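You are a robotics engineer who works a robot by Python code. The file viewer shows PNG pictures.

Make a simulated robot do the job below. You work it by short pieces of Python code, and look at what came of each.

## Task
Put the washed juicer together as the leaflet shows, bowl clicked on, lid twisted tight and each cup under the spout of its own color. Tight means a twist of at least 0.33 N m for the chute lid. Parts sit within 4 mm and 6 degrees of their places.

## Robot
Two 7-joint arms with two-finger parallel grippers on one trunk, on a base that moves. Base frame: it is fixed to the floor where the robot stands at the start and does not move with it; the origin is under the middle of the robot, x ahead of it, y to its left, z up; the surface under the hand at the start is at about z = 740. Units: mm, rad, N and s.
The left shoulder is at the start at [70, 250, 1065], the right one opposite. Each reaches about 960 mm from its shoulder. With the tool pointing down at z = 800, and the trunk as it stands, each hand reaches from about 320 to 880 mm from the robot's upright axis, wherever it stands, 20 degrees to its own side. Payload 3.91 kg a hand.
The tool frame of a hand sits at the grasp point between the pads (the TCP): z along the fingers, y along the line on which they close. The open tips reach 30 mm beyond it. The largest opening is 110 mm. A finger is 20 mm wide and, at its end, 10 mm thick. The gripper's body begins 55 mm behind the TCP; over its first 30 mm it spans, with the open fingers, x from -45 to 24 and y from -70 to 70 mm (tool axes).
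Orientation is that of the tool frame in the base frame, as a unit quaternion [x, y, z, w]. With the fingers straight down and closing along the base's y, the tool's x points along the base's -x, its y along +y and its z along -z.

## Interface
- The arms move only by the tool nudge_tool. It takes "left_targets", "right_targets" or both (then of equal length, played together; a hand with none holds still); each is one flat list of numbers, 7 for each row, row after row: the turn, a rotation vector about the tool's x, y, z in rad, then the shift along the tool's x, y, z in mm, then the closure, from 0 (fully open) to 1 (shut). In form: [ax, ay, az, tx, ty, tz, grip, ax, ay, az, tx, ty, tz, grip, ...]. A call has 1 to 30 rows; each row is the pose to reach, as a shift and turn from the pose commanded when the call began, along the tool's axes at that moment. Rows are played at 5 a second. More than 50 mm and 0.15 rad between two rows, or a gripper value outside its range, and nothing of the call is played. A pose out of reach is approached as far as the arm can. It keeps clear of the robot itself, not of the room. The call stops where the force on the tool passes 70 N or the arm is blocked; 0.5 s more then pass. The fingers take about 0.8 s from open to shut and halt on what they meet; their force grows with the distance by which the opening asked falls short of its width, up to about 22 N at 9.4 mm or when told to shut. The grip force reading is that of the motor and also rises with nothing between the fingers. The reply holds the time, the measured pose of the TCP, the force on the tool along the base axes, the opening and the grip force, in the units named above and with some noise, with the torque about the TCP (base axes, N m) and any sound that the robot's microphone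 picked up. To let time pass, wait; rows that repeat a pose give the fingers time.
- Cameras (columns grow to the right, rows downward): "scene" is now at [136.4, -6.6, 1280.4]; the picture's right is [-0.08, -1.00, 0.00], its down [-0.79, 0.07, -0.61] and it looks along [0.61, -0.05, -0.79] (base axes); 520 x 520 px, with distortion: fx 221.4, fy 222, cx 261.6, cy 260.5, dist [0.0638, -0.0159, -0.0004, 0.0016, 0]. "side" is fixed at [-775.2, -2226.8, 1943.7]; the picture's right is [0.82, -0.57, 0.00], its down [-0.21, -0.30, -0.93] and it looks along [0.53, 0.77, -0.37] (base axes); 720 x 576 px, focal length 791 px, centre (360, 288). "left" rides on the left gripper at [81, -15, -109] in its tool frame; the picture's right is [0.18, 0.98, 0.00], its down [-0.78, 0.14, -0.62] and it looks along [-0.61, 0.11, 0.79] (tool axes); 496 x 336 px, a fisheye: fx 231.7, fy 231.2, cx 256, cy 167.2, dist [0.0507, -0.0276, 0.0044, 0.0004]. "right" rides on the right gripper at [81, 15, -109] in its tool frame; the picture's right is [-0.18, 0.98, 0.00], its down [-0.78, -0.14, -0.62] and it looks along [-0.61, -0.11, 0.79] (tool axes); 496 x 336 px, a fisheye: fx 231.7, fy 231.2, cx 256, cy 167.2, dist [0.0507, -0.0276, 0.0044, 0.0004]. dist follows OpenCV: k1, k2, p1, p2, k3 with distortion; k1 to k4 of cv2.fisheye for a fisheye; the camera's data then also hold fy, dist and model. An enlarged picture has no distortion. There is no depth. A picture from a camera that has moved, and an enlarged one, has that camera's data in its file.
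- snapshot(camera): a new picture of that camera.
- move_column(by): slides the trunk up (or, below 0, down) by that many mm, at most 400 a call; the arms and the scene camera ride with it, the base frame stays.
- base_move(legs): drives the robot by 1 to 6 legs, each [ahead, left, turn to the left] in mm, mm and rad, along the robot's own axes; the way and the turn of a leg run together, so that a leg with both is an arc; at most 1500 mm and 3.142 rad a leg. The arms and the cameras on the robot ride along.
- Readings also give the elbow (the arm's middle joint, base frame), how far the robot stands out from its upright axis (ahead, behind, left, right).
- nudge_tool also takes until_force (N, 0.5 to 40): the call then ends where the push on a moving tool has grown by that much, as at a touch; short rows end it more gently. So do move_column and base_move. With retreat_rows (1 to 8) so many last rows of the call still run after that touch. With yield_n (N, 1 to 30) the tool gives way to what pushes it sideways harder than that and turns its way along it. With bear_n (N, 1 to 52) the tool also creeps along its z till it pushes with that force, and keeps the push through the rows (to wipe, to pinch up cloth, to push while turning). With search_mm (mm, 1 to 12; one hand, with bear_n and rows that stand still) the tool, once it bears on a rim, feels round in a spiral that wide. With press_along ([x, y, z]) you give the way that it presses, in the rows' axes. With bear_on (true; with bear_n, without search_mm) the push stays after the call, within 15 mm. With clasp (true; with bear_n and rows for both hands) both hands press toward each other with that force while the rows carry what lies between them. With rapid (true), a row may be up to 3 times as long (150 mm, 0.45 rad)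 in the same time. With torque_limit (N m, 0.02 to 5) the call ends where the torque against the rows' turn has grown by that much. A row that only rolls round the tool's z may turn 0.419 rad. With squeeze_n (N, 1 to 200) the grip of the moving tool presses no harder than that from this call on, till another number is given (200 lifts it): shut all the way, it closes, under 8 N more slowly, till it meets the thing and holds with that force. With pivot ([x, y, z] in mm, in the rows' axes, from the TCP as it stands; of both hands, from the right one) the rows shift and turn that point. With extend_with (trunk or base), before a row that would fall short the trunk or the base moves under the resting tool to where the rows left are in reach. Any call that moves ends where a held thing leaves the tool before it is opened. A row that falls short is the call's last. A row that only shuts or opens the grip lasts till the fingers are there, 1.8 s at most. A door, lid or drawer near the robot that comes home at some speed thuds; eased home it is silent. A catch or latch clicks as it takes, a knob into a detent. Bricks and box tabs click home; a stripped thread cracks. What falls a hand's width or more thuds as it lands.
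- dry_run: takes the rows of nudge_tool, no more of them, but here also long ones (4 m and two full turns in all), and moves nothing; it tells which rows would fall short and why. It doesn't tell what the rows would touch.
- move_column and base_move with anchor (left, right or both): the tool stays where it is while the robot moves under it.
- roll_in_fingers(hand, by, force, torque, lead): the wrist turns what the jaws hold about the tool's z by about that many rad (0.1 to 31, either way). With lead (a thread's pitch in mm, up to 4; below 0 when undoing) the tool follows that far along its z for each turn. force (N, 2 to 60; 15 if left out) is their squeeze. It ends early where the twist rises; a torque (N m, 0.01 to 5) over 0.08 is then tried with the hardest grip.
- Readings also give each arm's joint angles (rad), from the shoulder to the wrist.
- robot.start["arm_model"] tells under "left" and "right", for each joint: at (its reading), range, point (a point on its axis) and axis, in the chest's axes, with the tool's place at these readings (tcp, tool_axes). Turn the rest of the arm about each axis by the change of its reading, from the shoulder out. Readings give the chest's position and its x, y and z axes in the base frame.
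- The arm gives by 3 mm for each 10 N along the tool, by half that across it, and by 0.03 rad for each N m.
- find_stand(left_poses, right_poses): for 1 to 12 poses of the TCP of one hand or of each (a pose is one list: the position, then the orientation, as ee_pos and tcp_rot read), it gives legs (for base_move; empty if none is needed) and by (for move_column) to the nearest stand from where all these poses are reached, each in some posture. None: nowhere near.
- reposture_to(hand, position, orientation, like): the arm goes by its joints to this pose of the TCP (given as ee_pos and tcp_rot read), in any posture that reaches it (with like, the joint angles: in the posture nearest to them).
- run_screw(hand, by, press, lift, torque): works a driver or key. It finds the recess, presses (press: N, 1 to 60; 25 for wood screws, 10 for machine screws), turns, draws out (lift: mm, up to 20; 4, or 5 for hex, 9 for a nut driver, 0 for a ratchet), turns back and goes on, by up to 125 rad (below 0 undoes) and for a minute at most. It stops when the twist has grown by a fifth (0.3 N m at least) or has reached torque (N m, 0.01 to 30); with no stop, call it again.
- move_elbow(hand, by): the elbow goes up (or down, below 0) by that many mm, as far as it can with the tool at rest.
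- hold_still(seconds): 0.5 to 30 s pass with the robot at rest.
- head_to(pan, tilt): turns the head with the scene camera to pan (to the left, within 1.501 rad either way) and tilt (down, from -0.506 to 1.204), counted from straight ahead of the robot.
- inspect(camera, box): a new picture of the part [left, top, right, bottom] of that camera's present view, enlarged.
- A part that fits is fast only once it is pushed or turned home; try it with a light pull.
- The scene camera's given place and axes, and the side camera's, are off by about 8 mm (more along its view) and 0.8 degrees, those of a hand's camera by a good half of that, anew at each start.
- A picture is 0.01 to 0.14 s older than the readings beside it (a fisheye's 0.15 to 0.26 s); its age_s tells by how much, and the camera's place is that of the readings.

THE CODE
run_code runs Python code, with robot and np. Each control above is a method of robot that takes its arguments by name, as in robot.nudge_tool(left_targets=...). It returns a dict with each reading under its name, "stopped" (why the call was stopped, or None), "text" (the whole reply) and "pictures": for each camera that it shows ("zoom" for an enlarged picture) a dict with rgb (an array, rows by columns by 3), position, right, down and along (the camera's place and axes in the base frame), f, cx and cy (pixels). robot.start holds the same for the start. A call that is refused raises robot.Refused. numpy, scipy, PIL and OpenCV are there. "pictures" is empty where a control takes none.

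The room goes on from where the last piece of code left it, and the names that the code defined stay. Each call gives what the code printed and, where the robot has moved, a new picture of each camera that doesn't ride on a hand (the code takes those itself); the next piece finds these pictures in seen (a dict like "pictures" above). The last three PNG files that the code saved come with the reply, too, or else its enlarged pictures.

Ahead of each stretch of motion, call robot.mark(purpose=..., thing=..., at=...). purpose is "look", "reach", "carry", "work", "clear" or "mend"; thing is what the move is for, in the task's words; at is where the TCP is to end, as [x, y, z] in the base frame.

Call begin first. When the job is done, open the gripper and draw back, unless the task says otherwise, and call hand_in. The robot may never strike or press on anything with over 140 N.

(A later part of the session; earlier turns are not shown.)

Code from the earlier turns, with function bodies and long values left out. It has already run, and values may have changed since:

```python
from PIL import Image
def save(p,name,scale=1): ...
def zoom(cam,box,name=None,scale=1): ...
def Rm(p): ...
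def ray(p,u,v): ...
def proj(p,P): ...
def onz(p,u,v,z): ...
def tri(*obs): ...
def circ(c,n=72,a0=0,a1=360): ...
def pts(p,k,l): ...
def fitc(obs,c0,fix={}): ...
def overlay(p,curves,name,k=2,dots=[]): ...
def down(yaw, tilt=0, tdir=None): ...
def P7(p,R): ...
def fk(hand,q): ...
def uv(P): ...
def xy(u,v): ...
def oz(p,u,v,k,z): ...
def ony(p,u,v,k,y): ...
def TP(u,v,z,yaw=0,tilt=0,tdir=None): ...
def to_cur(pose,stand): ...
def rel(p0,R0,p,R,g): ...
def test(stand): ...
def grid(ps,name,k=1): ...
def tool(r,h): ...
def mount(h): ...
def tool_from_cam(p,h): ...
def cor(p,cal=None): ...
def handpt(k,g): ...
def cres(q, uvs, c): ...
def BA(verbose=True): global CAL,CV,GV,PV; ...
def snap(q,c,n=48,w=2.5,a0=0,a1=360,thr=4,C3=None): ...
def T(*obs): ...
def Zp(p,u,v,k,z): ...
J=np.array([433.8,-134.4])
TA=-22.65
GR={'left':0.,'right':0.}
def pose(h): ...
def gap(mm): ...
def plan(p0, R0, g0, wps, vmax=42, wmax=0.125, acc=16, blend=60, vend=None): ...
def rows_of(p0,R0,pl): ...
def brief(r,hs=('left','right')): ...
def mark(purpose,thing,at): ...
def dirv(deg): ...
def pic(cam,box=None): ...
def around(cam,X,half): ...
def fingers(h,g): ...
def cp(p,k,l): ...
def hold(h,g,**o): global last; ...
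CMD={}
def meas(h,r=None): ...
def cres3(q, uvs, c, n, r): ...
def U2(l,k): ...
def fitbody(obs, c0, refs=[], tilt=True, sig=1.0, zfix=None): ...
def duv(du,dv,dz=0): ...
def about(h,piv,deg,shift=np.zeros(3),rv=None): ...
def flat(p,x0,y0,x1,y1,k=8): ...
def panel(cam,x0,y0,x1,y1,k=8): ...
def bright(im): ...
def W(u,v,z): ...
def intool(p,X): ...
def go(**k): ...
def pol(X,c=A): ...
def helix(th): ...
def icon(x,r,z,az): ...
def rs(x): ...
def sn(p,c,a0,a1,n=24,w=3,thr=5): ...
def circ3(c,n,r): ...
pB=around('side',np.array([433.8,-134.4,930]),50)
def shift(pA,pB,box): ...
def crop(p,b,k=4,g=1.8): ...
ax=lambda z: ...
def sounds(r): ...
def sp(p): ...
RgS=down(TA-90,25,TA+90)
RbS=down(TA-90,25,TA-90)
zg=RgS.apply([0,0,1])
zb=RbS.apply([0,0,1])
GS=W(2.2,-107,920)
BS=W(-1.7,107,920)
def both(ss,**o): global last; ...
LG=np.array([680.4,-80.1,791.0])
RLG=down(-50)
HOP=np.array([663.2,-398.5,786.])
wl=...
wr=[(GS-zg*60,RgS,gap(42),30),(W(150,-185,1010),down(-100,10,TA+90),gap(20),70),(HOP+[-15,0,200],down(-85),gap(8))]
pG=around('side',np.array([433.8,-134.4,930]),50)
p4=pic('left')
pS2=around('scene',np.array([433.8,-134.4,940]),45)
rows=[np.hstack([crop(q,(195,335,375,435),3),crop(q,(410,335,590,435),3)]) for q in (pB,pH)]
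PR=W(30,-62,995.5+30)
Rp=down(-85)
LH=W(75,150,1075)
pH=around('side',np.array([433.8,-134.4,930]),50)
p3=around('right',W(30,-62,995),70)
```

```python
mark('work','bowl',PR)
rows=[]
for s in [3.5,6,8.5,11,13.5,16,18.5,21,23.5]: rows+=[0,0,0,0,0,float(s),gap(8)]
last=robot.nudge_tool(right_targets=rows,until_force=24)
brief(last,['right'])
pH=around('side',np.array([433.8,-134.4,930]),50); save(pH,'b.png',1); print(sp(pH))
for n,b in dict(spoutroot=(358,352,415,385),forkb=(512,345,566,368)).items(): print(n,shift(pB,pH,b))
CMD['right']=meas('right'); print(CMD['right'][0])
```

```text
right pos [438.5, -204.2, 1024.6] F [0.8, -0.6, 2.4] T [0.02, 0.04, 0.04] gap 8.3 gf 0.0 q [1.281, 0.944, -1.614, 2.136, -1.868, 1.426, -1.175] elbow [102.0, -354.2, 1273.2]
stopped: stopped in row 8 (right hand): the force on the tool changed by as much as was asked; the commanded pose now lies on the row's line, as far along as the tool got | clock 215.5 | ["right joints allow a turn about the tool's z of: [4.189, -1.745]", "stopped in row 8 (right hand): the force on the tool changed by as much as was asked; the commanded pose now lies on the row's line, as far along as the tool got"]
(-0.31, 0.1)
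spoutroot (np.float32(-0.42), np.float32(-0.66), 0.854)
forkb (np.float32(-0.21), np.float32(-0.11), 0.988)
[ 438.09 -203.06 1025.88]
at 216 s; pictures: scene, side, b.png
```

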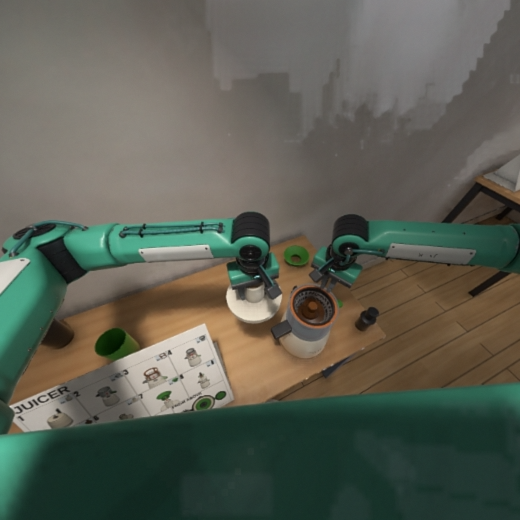

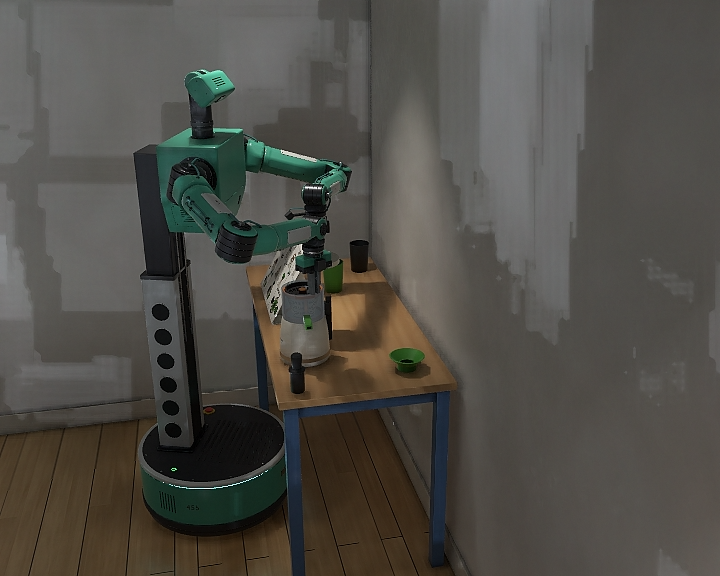

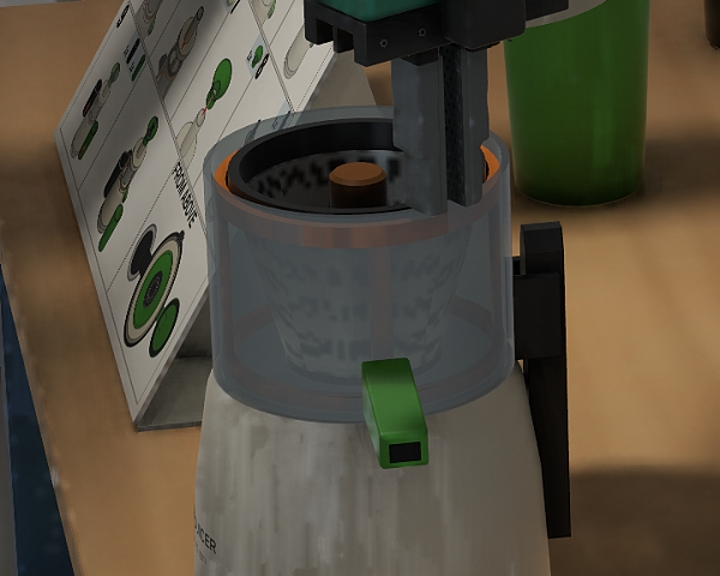

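```python
RgS=down(TA-90,42,TA+90); zg=RgS.apply([0,0,1]); GS=W(0.9,-111,918)
tr=CMD['right'][0]
wr=[(tr+[0,0,20],Rp,gap(10),12),(W(12,-160,1020),down(-103,22,TA+90),gap(36),45),(GS-zg*45,RgS,gap(44),25),(GS,RgS,gap(38))]
mark('mend','bowl',GS)
go(right=wr)
p3=around('right',W(0,-100,915),80); save(p3,'c.png',2)
pH=around('side',np.array([433.8,-134.4,930]),50); save(pH,'b.png',1); print(sp(pH))
```

```text
right pos [393.1, -235.5, 915.9] F [0.1, -0.8, 0.3] T [0.01, -0.02, -0.04] gap 37.8 gf 0.1 q [0.951, 1.117, -1.548, 1.744, -1.121, 0.977, -1.635] elbow [14.9, -325.7, 1235.1]
stopped: None | clock 218.5 | ["right joints allow a turn about the tool's z of: [5.061, -1.396]"]
right meas [ 392.86 -235.52  916.69] err [ 0.97  1.66 -1.31] [-0.09  0.11 -0.2 ]
(-0.21, 0.05)
at 219 s; pictures: scene, side, c.png, b.png
```

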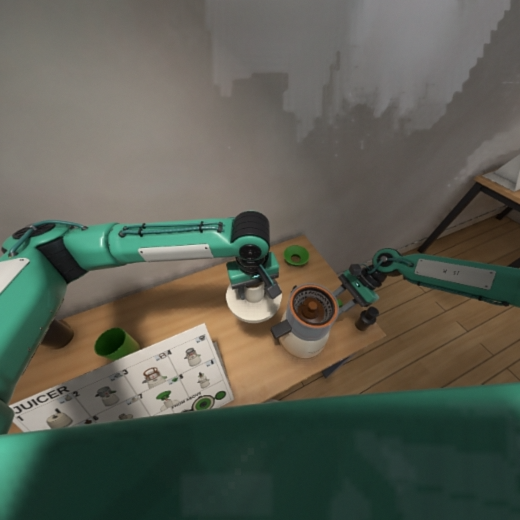

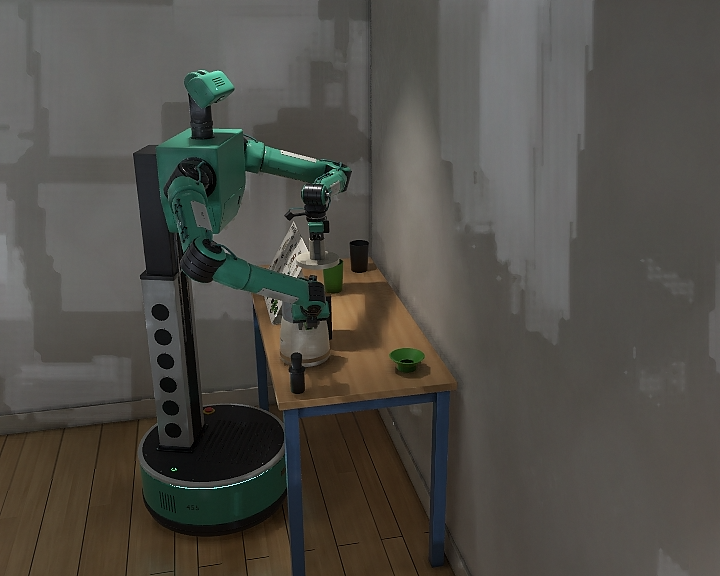

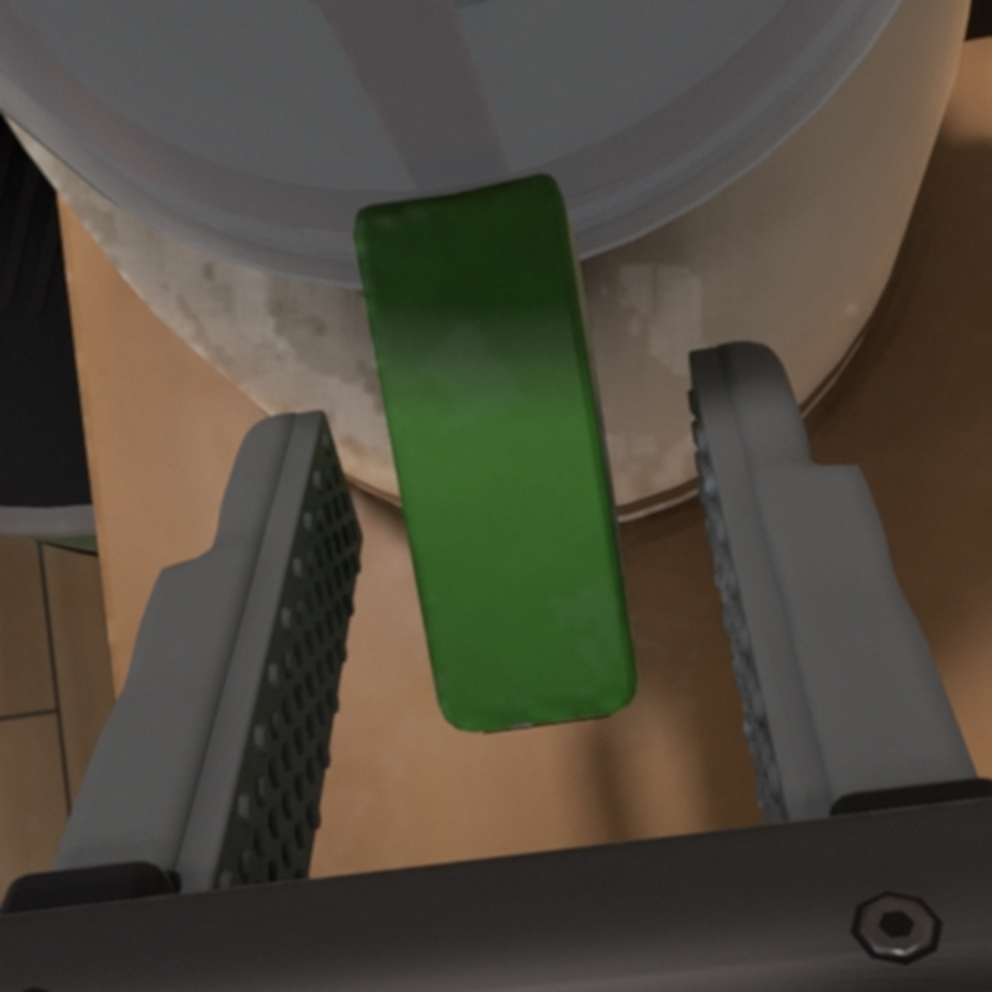

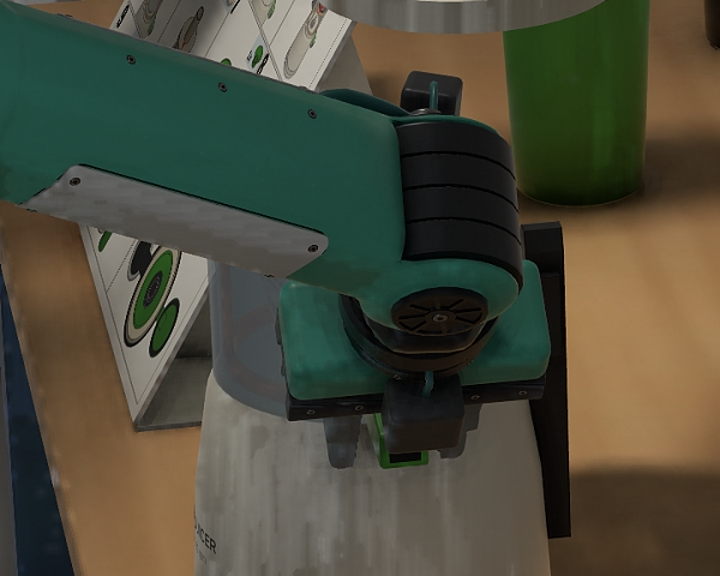

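```python
X=[Zp(p3,a,b,2,z) for (a,b,z) in [(357,215,924),(556,180,924),(444,720,913),(637,700,913)]]
tR,RR_=pose('right'); print([np.round(intool(p3,x),1) for x in X])
mark('work','bowl',GS)
last=robot.nudge_tool(right_targets=[0,0,0,0,0,0,1.0]); GR['right']=1.0
brief(last,['right'])
pH=around('side',np.array([433.8,-134.4,930]),50); print(sp(pH)); save(pH,'b.png')
```

```text
[array([ 35.1, -10.8,  22.7]), array([35.1, 10.2, 22.8]), array([-11.8, -10.2,  -4.6]), array([-12.2,  10.9,  -4.9])]
right pos [393.1, -235.5, 916.2] F [-0.3, 0.5, 0.5] T [-0.01, -0.05, 0.04] gap 21.8 gf 21.7 q [0.951, 1.117, -1.548, 1.744, -1.119, 0.979, -1.637] elbow [14.9, -325.7, 1235.1]
stopped: None | clock 219.1 | ["right joints allow a turn about the tool's z of: [5.061, -1.396]", 'heard: snap']
(-0.14, 0.3)
at 219 s; pictures: scene, side, b.png
```

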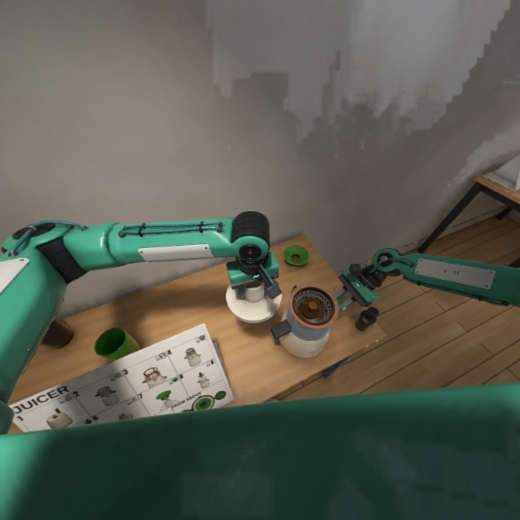

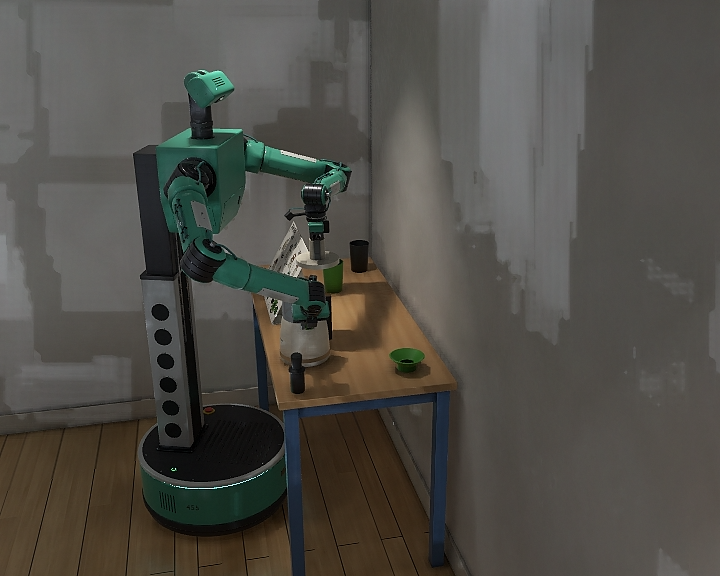

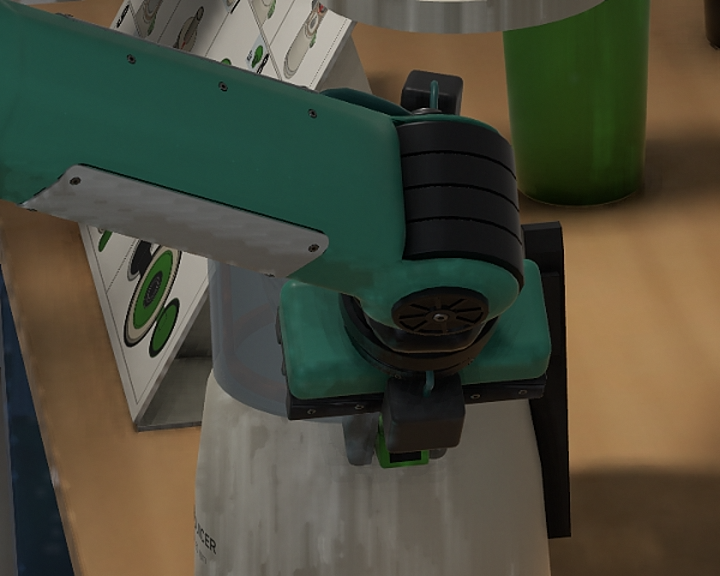

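```python
mark('clear','bowl',GS)
last=robot.nudge_tool(right_targets=[0,0,0,0,0,0,gap(38)]); GR['right']=gap(38)
brief(last,['right'])
pH=around('side',np.array([433.8,-134.4,930]),50); print(sp(pH)); save(pH,'b.png')
```

```text
right pos [392.4, -236.2, 915.7] F [-0.5, 0.2, -0.7] T [-0.04, 0.02, -0.03] gap 37.9 gf 0.1 q [0.951, 1.117, -1.546, 1.742, -1.115, 0.981, -1.641] elbow [14.9, -325.7, 1235.1]
stopped: None | clock 219.7 | ["right joints allow a turn about the tool's z of: [5.061, -1.396]", 'heard: pop']
(-0.17, 0.06)
at 220 s; pictures: scene, side, b.png
```

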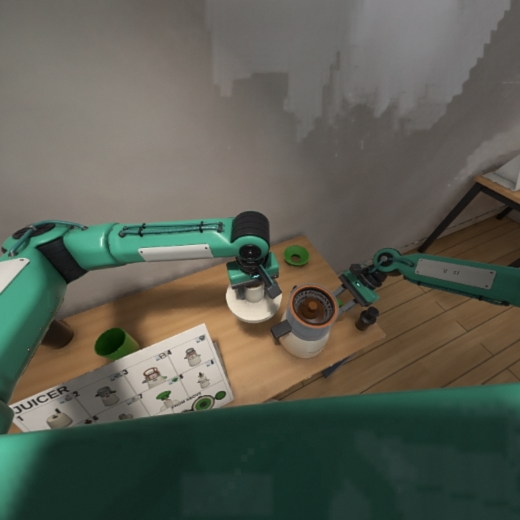

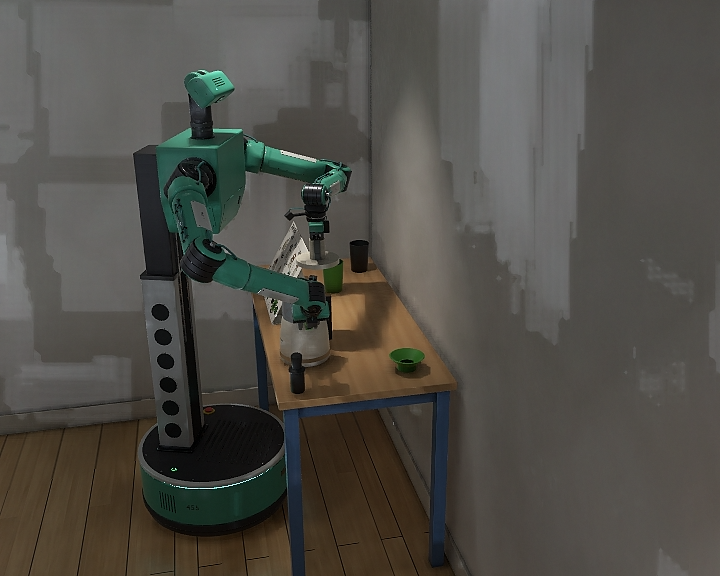

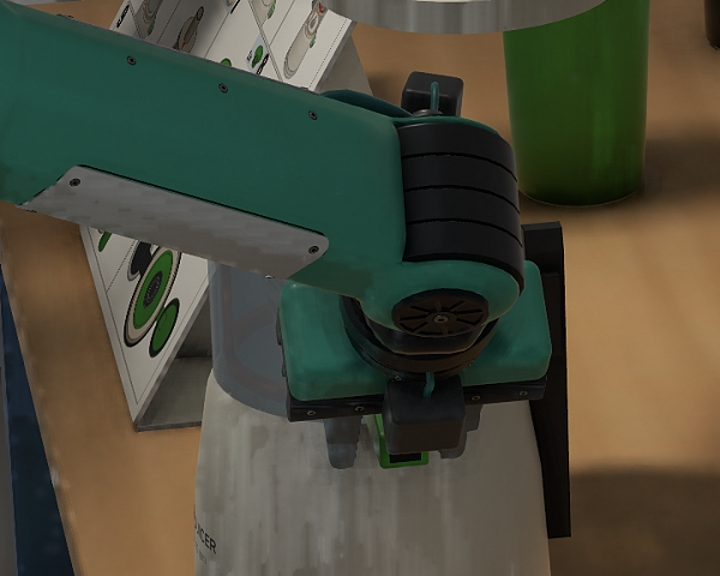

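```python
mark('work','bowl',GS)
ur=CMD['right'][1].inv().apply([0,0,1.])
def rz(ss,g=1.0,**o):
    global last
    rows=[]
    for s in ss: rows+=[0,0,0,*[float(x) for x in ur*s],g]
    last=robot.nudge_tool(right_targets=rows,**o)
    s_=sp(around('side',np.array([433.8,-134.4,930]),50))
    print(last['right_wrist_force'],last['right_ft_torque'],last['right_ee_pos'],s_,sounds(last),last['clock'])
rz([0,-1.5,-3,-4.5,-6,-6]); GR['right']=1.0
p3=around('right',W(0,-70,915),90); save(p3,'c.png',1)
```

```text
[-0.3, 1.3, 17.0] [0.01, 0.09, 0.05] [392.5, -236.1, 915.7] (-0.17, 0.15) ['heard: snap'] 221.3
at 221 s; pictures: scene, side, c.png
```

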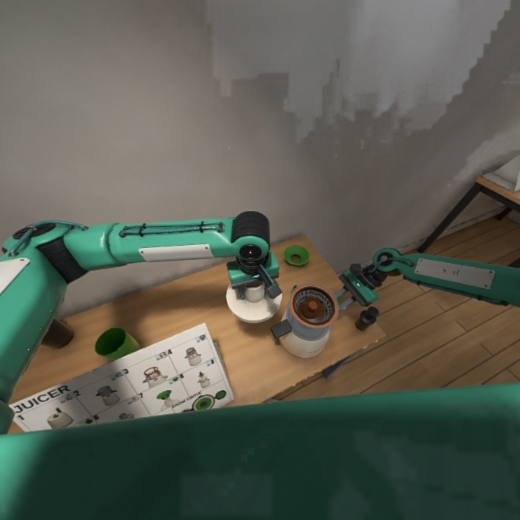

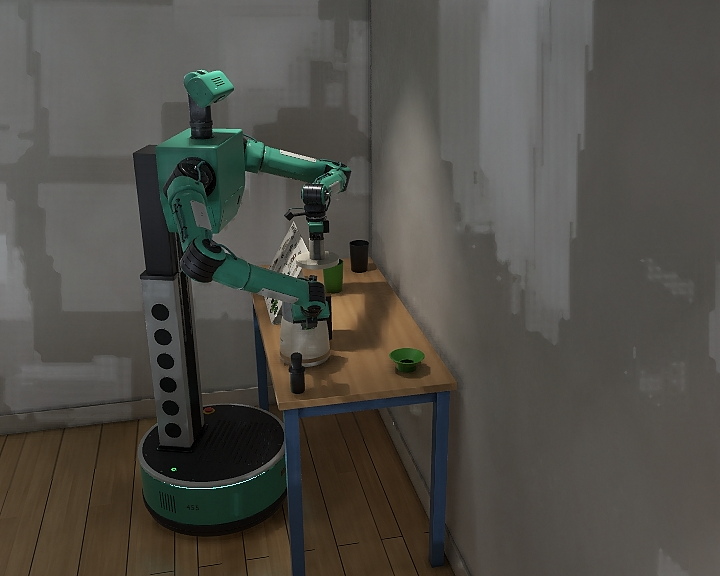

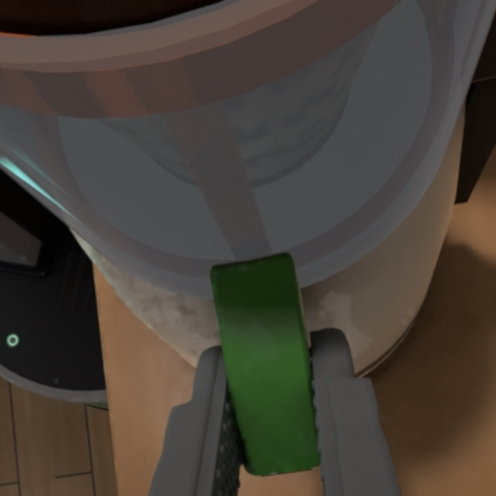

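```python
rz([-2,-2,1,4,5.5])
mark('clear','bowl',GS)
rz([0],g=gap(38)); GR['right']=gap(38)
```

```text
[2.3, 1.1, 2.7] [-0.03, -0.06, 0.09] [392.5, -236.1, 915.7] (-0.21, 0.2) [] 222.4
[-0.3, 0.2, -0.4] [0.0, 0.0, 0.02] [392.2, -235.9, 917.5] (-0.44, 0.12) ['heard: pop'] 223.0
at 223 s; pictures: scene, side, 700_zoom.png, 703_zoom.png
```

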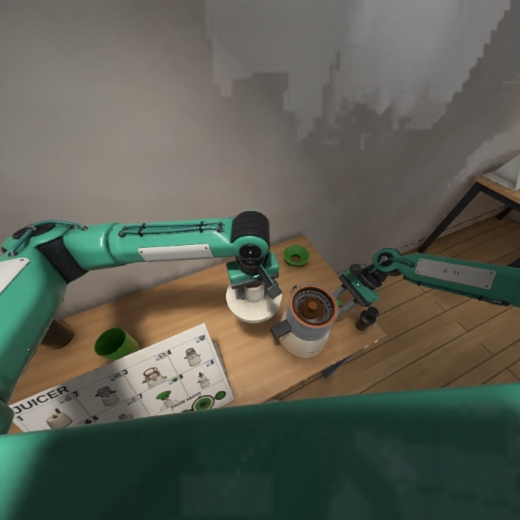

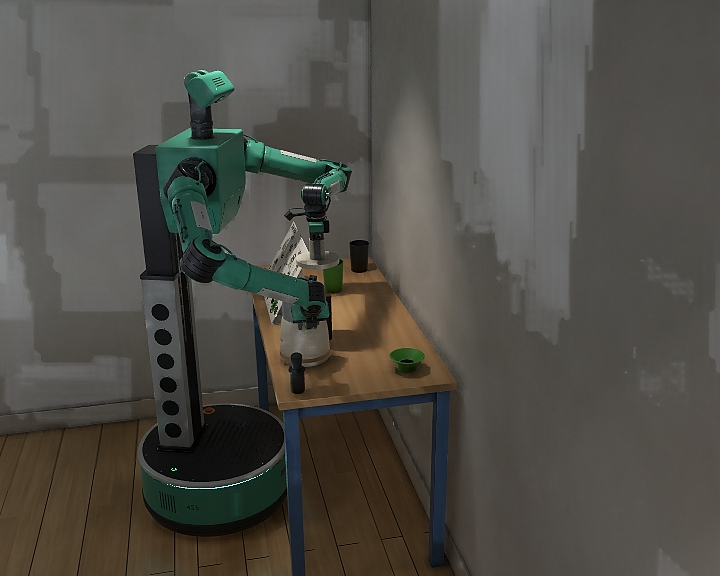

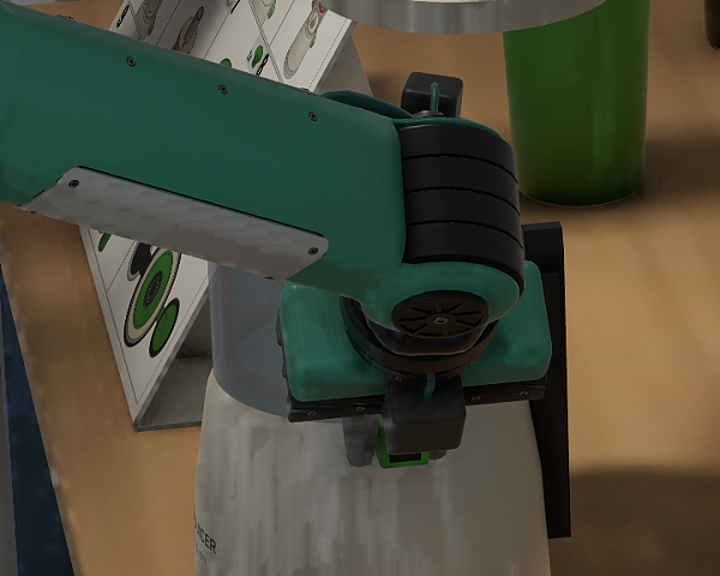

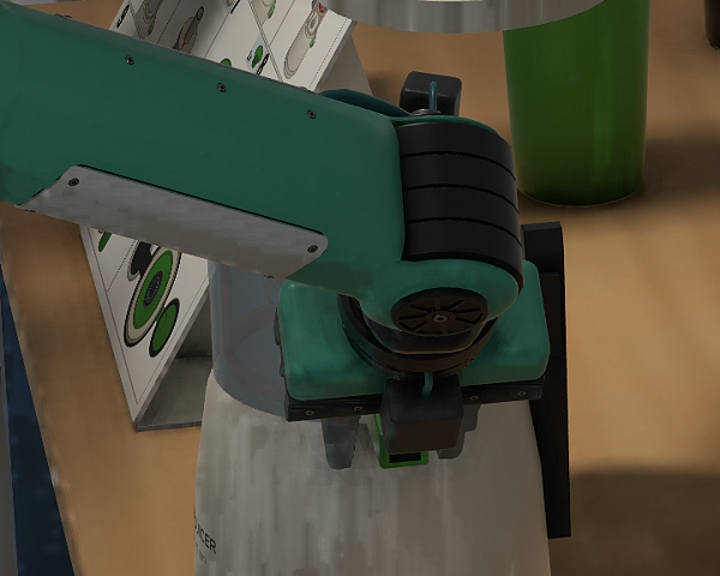

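```python
CMD['right']=meas('right')
LA=np.array([434.2,-134.3,1055.]); RLA=down(-30)
wr=[(GS-zg*55,RgS,gap(40),30),(W(150,-195,1000),down(-100,15,TA+90),gap(20),70),(HOP+[-12,8,170],down(-85),gap(8))]
mark('carry','chute lid',LA)
go(left=[(LA+[0,0,12],RLA,1.0,12),(LA,RLA,1.0)],right=wr,pk=dict(vmax=36,acc=12))
pF=around('side',np.array([433.8,-134.4,990]),50); 
pS=around('scene',np.array([433.8,-134.4,990]),42)
p4=pic('left')
cr=[J[0],J[1],995.5,69.5]; cl=[J[0],J[1],1021.6,73.9]; cs_=[J[0],J[1],1007,73.9]
overlay(cor(pF),[circ(cr),circ(cl),circ(cs_)],'b.png',2)
overlay(cor(pS),[circ(cr),circ(cl),circ(cs_),circ([J[0],J[1],895.7,69.5])],'a.png',2)
overlay(cor(p4),[circ(cr),circ(cl)],'d.png',2)
```

```text
left pos [433.1, -135.6, 1055.0] F [0.5, 0.0, -1.3] T [0.04, -0.01, -0.01] gap 53.0 gf 6.7 q [1.241, -0.103, -1.541, 1.649, 1.239, -1.658, 1.944] elbow [707.7, 114.9, 1221.1]
right pos [651.8, -390.3, 957.0] F [0.3, -1.3, -0.2] T [-0.01, 0.0, 0.01] gap 9.6 gf 0.0 q [1.312, 0.433, -1.639, 0.988, -1.677, 1.288, -1.806] elbow [299.1, -310.7, 1255.2]
stopped: None | clock 226.0 | ["left joints allow a turn about the tool's z of: [4.887, -1.222]", "right joints allow a turn about the tool's z of: [4.887, -1.047]"]
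left meas [ 433.28 -135.37 1053.71] err [-0.92 -1.07 -1.29] [-0.   -0.04  0.06]
right meas [ 651.45 -390.53  957.39] err [ 0.25 -0.03  1.39] [ 0.11 -0.29 -0.54]
at 226 s; pictures: scene, side, b.png, a.png, d.png
```

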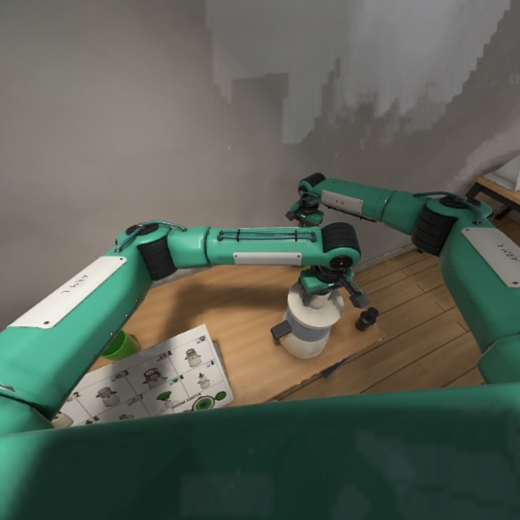

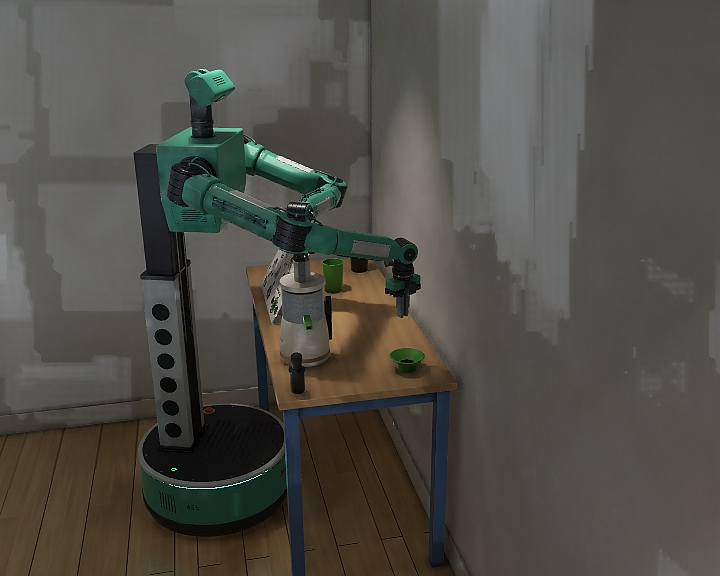

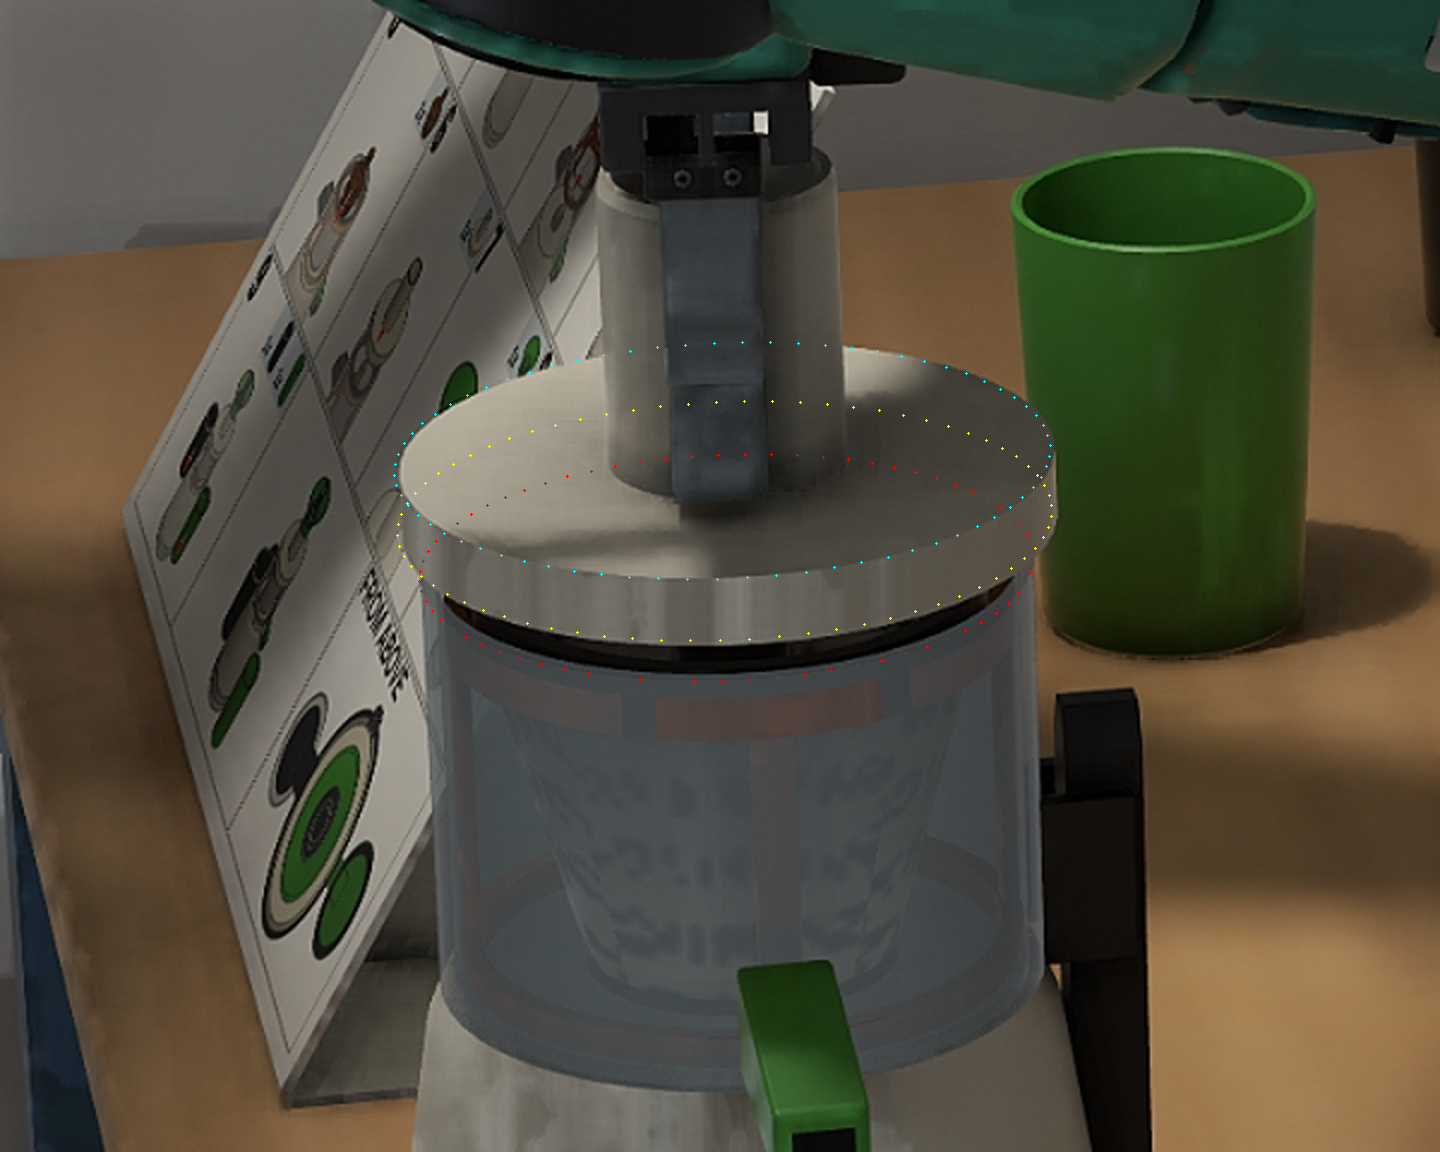

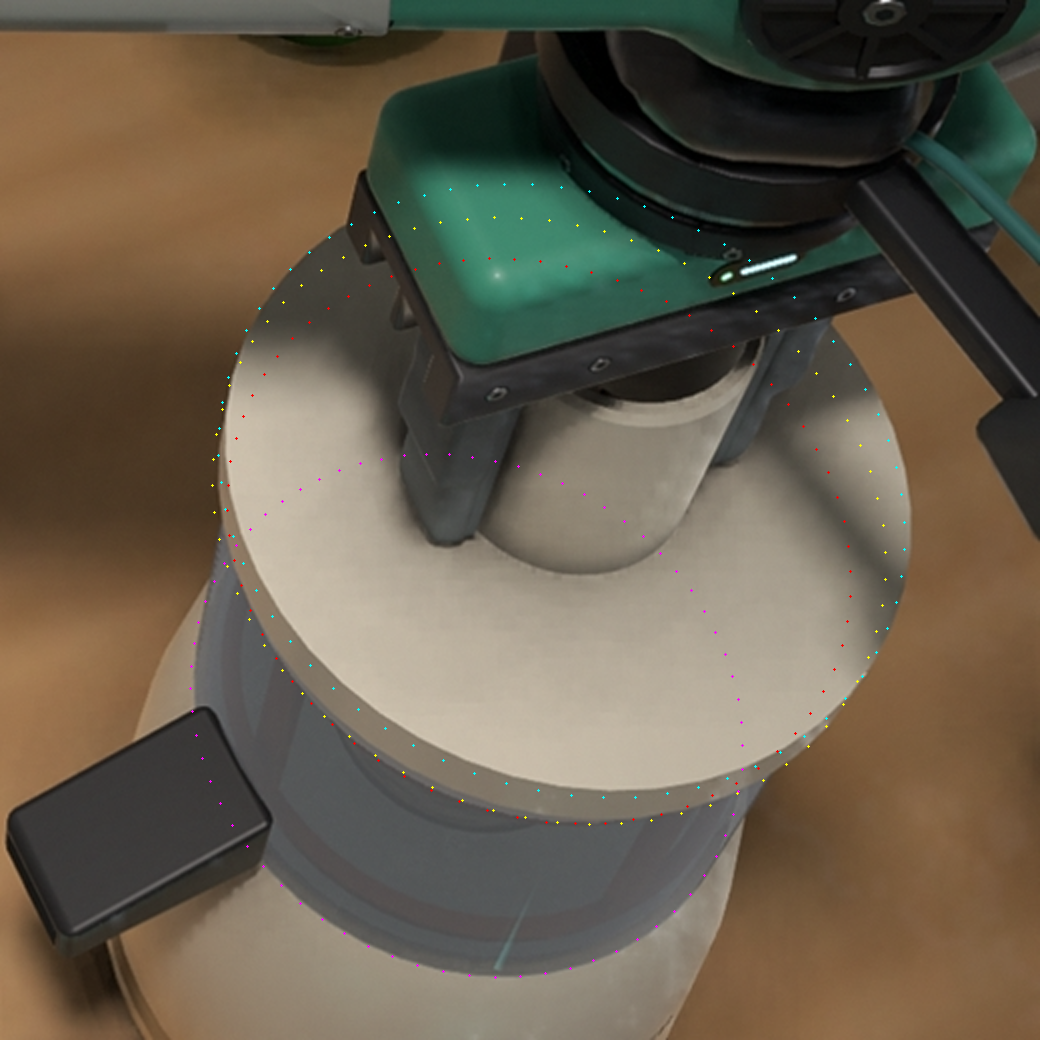

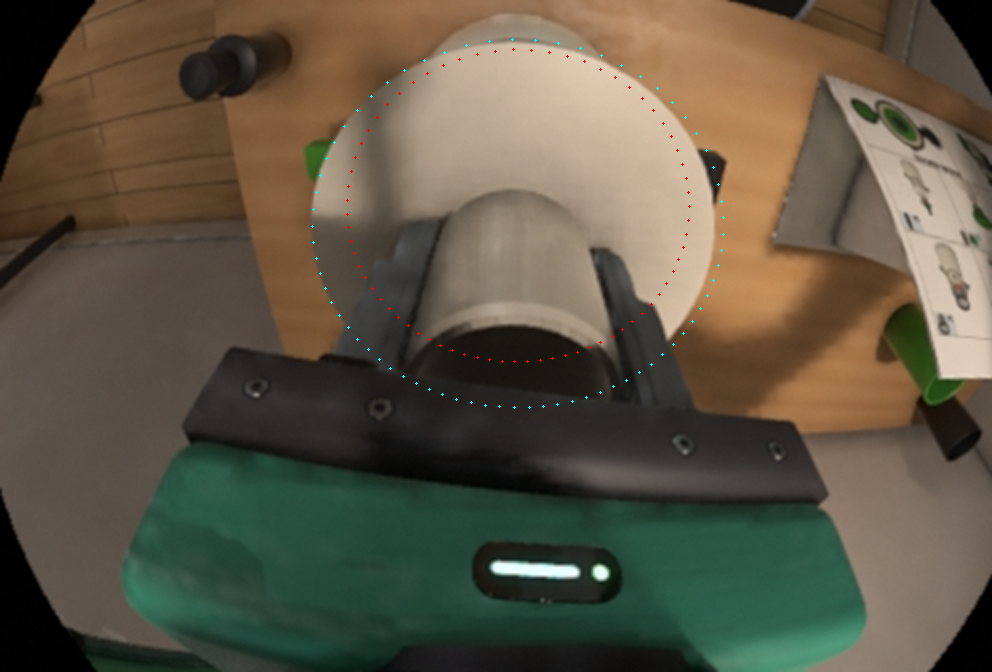

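```python
cl=[J[0]+0.2,J[1]-1,1021.4,73.9]
oS=np.vstack([sn(pS,cl,35,200,n=30,w=3,thr=4),sn(pS,cl,215,265,n=8,w=3,thr=4)])
oF=np.vstack([sn(pF,cl,100,150,n=8,w=3,thr=4),sn(pF,cl,170,330,n=30,w=2.5,thr=3),sn(pF,cl,-20,45,n=12,w=3,thr=4)])
o4=sn(p4,cl,70,240,n=30,w=3,thr=5)
rS=sn(pS,[J[0],J[1],895.7,69.3],90,190,n=20,w=3,thr=4)
print(len(oS),len(oF),len(o4),len(rS))
x=fitbody([(pS,oS,0,73.9),(pF,oF,0,73.9),(p4,o4,0,73.9)],np.array(cl[:3]),refs=[(pS,rS,[J[0],J[1],895.7,69.3])])
x2=fitbody([(pS,oS,0,73.9),(pF,oF,0,73.9)],np.array(cl[:3]),refs=[(pS,rS,[J[0],J[1],895.7,69.3])])
ms=[pose('left') for _ in range(6)]; tL=np.mean([m[0] for m in ms],0); print(tL,CMD['left'][0])
```

```text
30 46 25 20
centre [ 434.29 -136.39 1021.31] uv [ 1.22 -1.64] lean deg x,y [-0.07  0.13] cam shifts [ 0.49  0.35 -0.    0.13 -0.36 -0.85 -8.8   2.93  4.96] rms 0.84
centre [ 434.18 -136.03 1022.04] uv [ 0.97 -1.36] lean deg x,y [-0.04  0.09] cam shifts [ 0.45  0.37  0.05  0.02 -0.09 -0.14] rms 0.3
[ 433.47 -135.14 1052.41] [ 433.88 -134.68 1054.55]
at 226 s; pictures: none, as the robot has not moved
```

```python
mark('carry','chute lid',[433.6,-133.6,1035.5])
Ri=CMD['left'][1].inv(); rows=[]
for i,s in enumerate([3,7,11,14,16,18,19.5,21,22.5,24]):
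    d=Ri.apply(np.array([-0.35,1.45,0])*min(1,(i+1)/2)+[0,0,-s]); rows+=[0,0,0,*[float(x) for x in d],1.0]
last=robot.nudge_tool(left_targets=rows,until_force=4)
brief(last,['left'])
pH=around('side',np.array([433.8,-134.4,930]),50); print(sp(pH),meas('left')[0])
overlay(cor(pH),[circ([J[0],J[1],1002.2,73.9]),circ([J[0],J[1],987.6,73.9])],'b.png',2)
```

```text
left pos [434.1, -133.9, 1036.0] F [0.7, 0.5, 0.0] T [0.03, 0.0, -0.01] gap 53.0 gf 7.4 q [1.215, -0.098, -1.564, 1.639, 1.213, -1.634, 1.936] elbow [704.1, 118.2, 1212.1]
stopped: stopped in row 8 (left hand): the force on the tool changed by as much as was asked; the commanded pose now lies on the row's line, as far along as the tool got | clock 228.1 | ["left joints allow a turn about the tool's z of: [4.887, -1.222]", 'heard: snap', "stopped in row 8 (left hand): the force on the tool changed by as much as was asked; the commanded pose now lies on the row's line, as far along as the tool got"]
(-0.42, 0.47) [ 433.59 -133.68 1035.67]
at 228 s; pictures: scene, side, b.png
```

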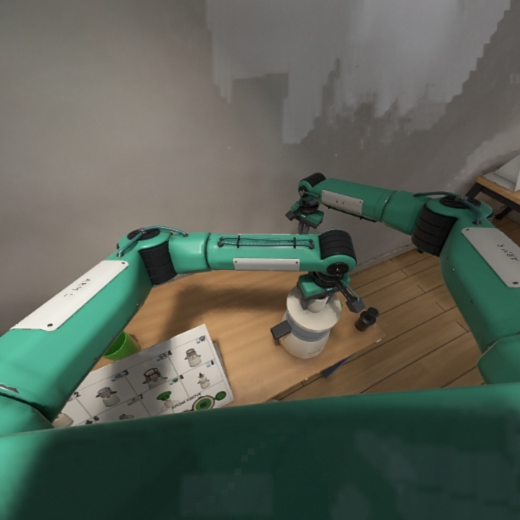

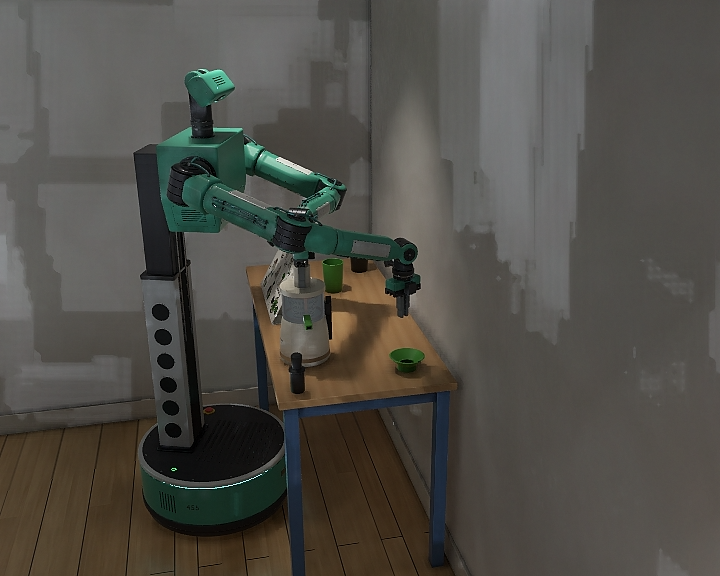

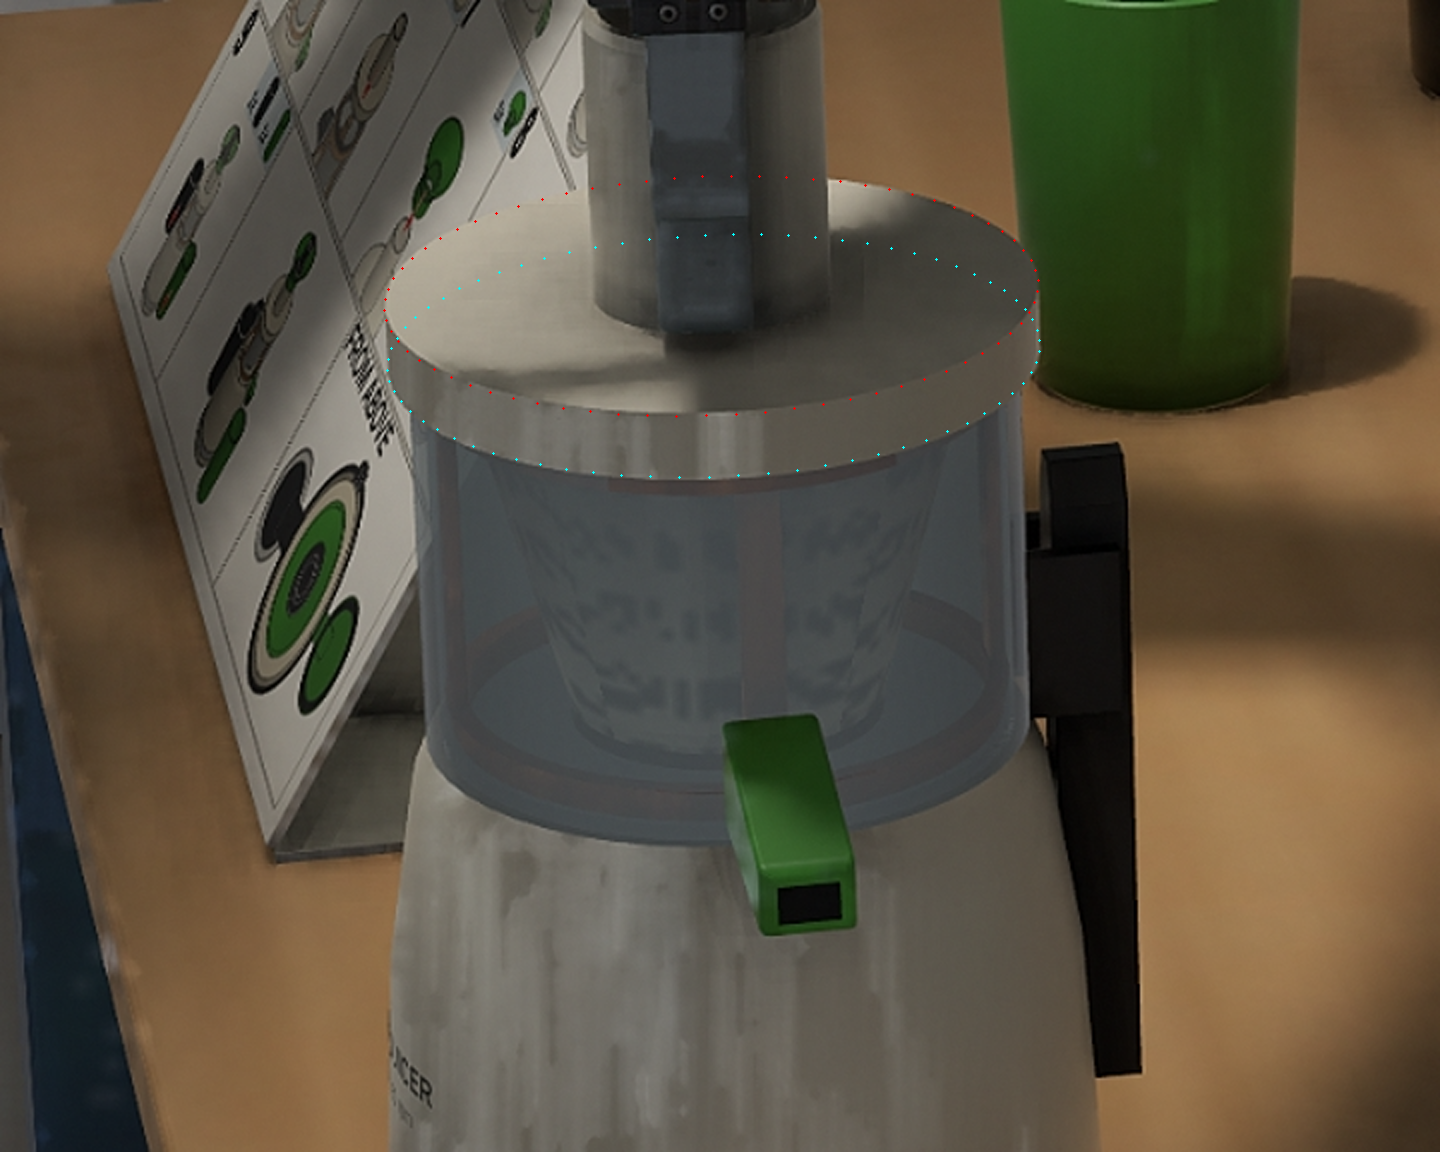

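```python
mark('work','chute lid',[433.7,-133.8,1033])
rows=[0,0,0,0,0,0.3,1.0]
for a in [0.1,0.32,0.58,0.84,1.08,1.26,1.36]: rows+=[0,0,a,0,0,0.8+a*1.77,1.0]
last=robot.nudge_tool(left_targets=rows,squeeze_n=200)
brief(last,['left'])
pH=around('side',np.array([433.8,-134.4,930]),50); print(sp(pH),meas('left')[0], shift(pB,pH,(522,218,570,250)))
overlay(cor(pH),[circ([J[0],J[1],999.6,73.9]),circ([J[0],J[1],985,73.9])],'b.png',1)
```

```text
left pos [436.1, -133.6, 1032.1] F [4.7, 3.3, 1.4] T [-0.05, 0.03, 0.23] gap 53.0 gf 21.3 q [1.311, -0.101, -1.662, 1.634, 1.302, -1.525, 0.611] elbow [714.9, 112.5, 1244.7]
stopped: None | clock 230.0 | ["left joints allow a turn about the tool's z of: [3.491, -2.618]", 'heard: pop']
(-1.36, -0.37) [ 435.19 -132.42 1032.1 ] (np.float32(0.04), np.float32(0.23), 0.992)
at 230 s; pictures: scene, side, b.png
```

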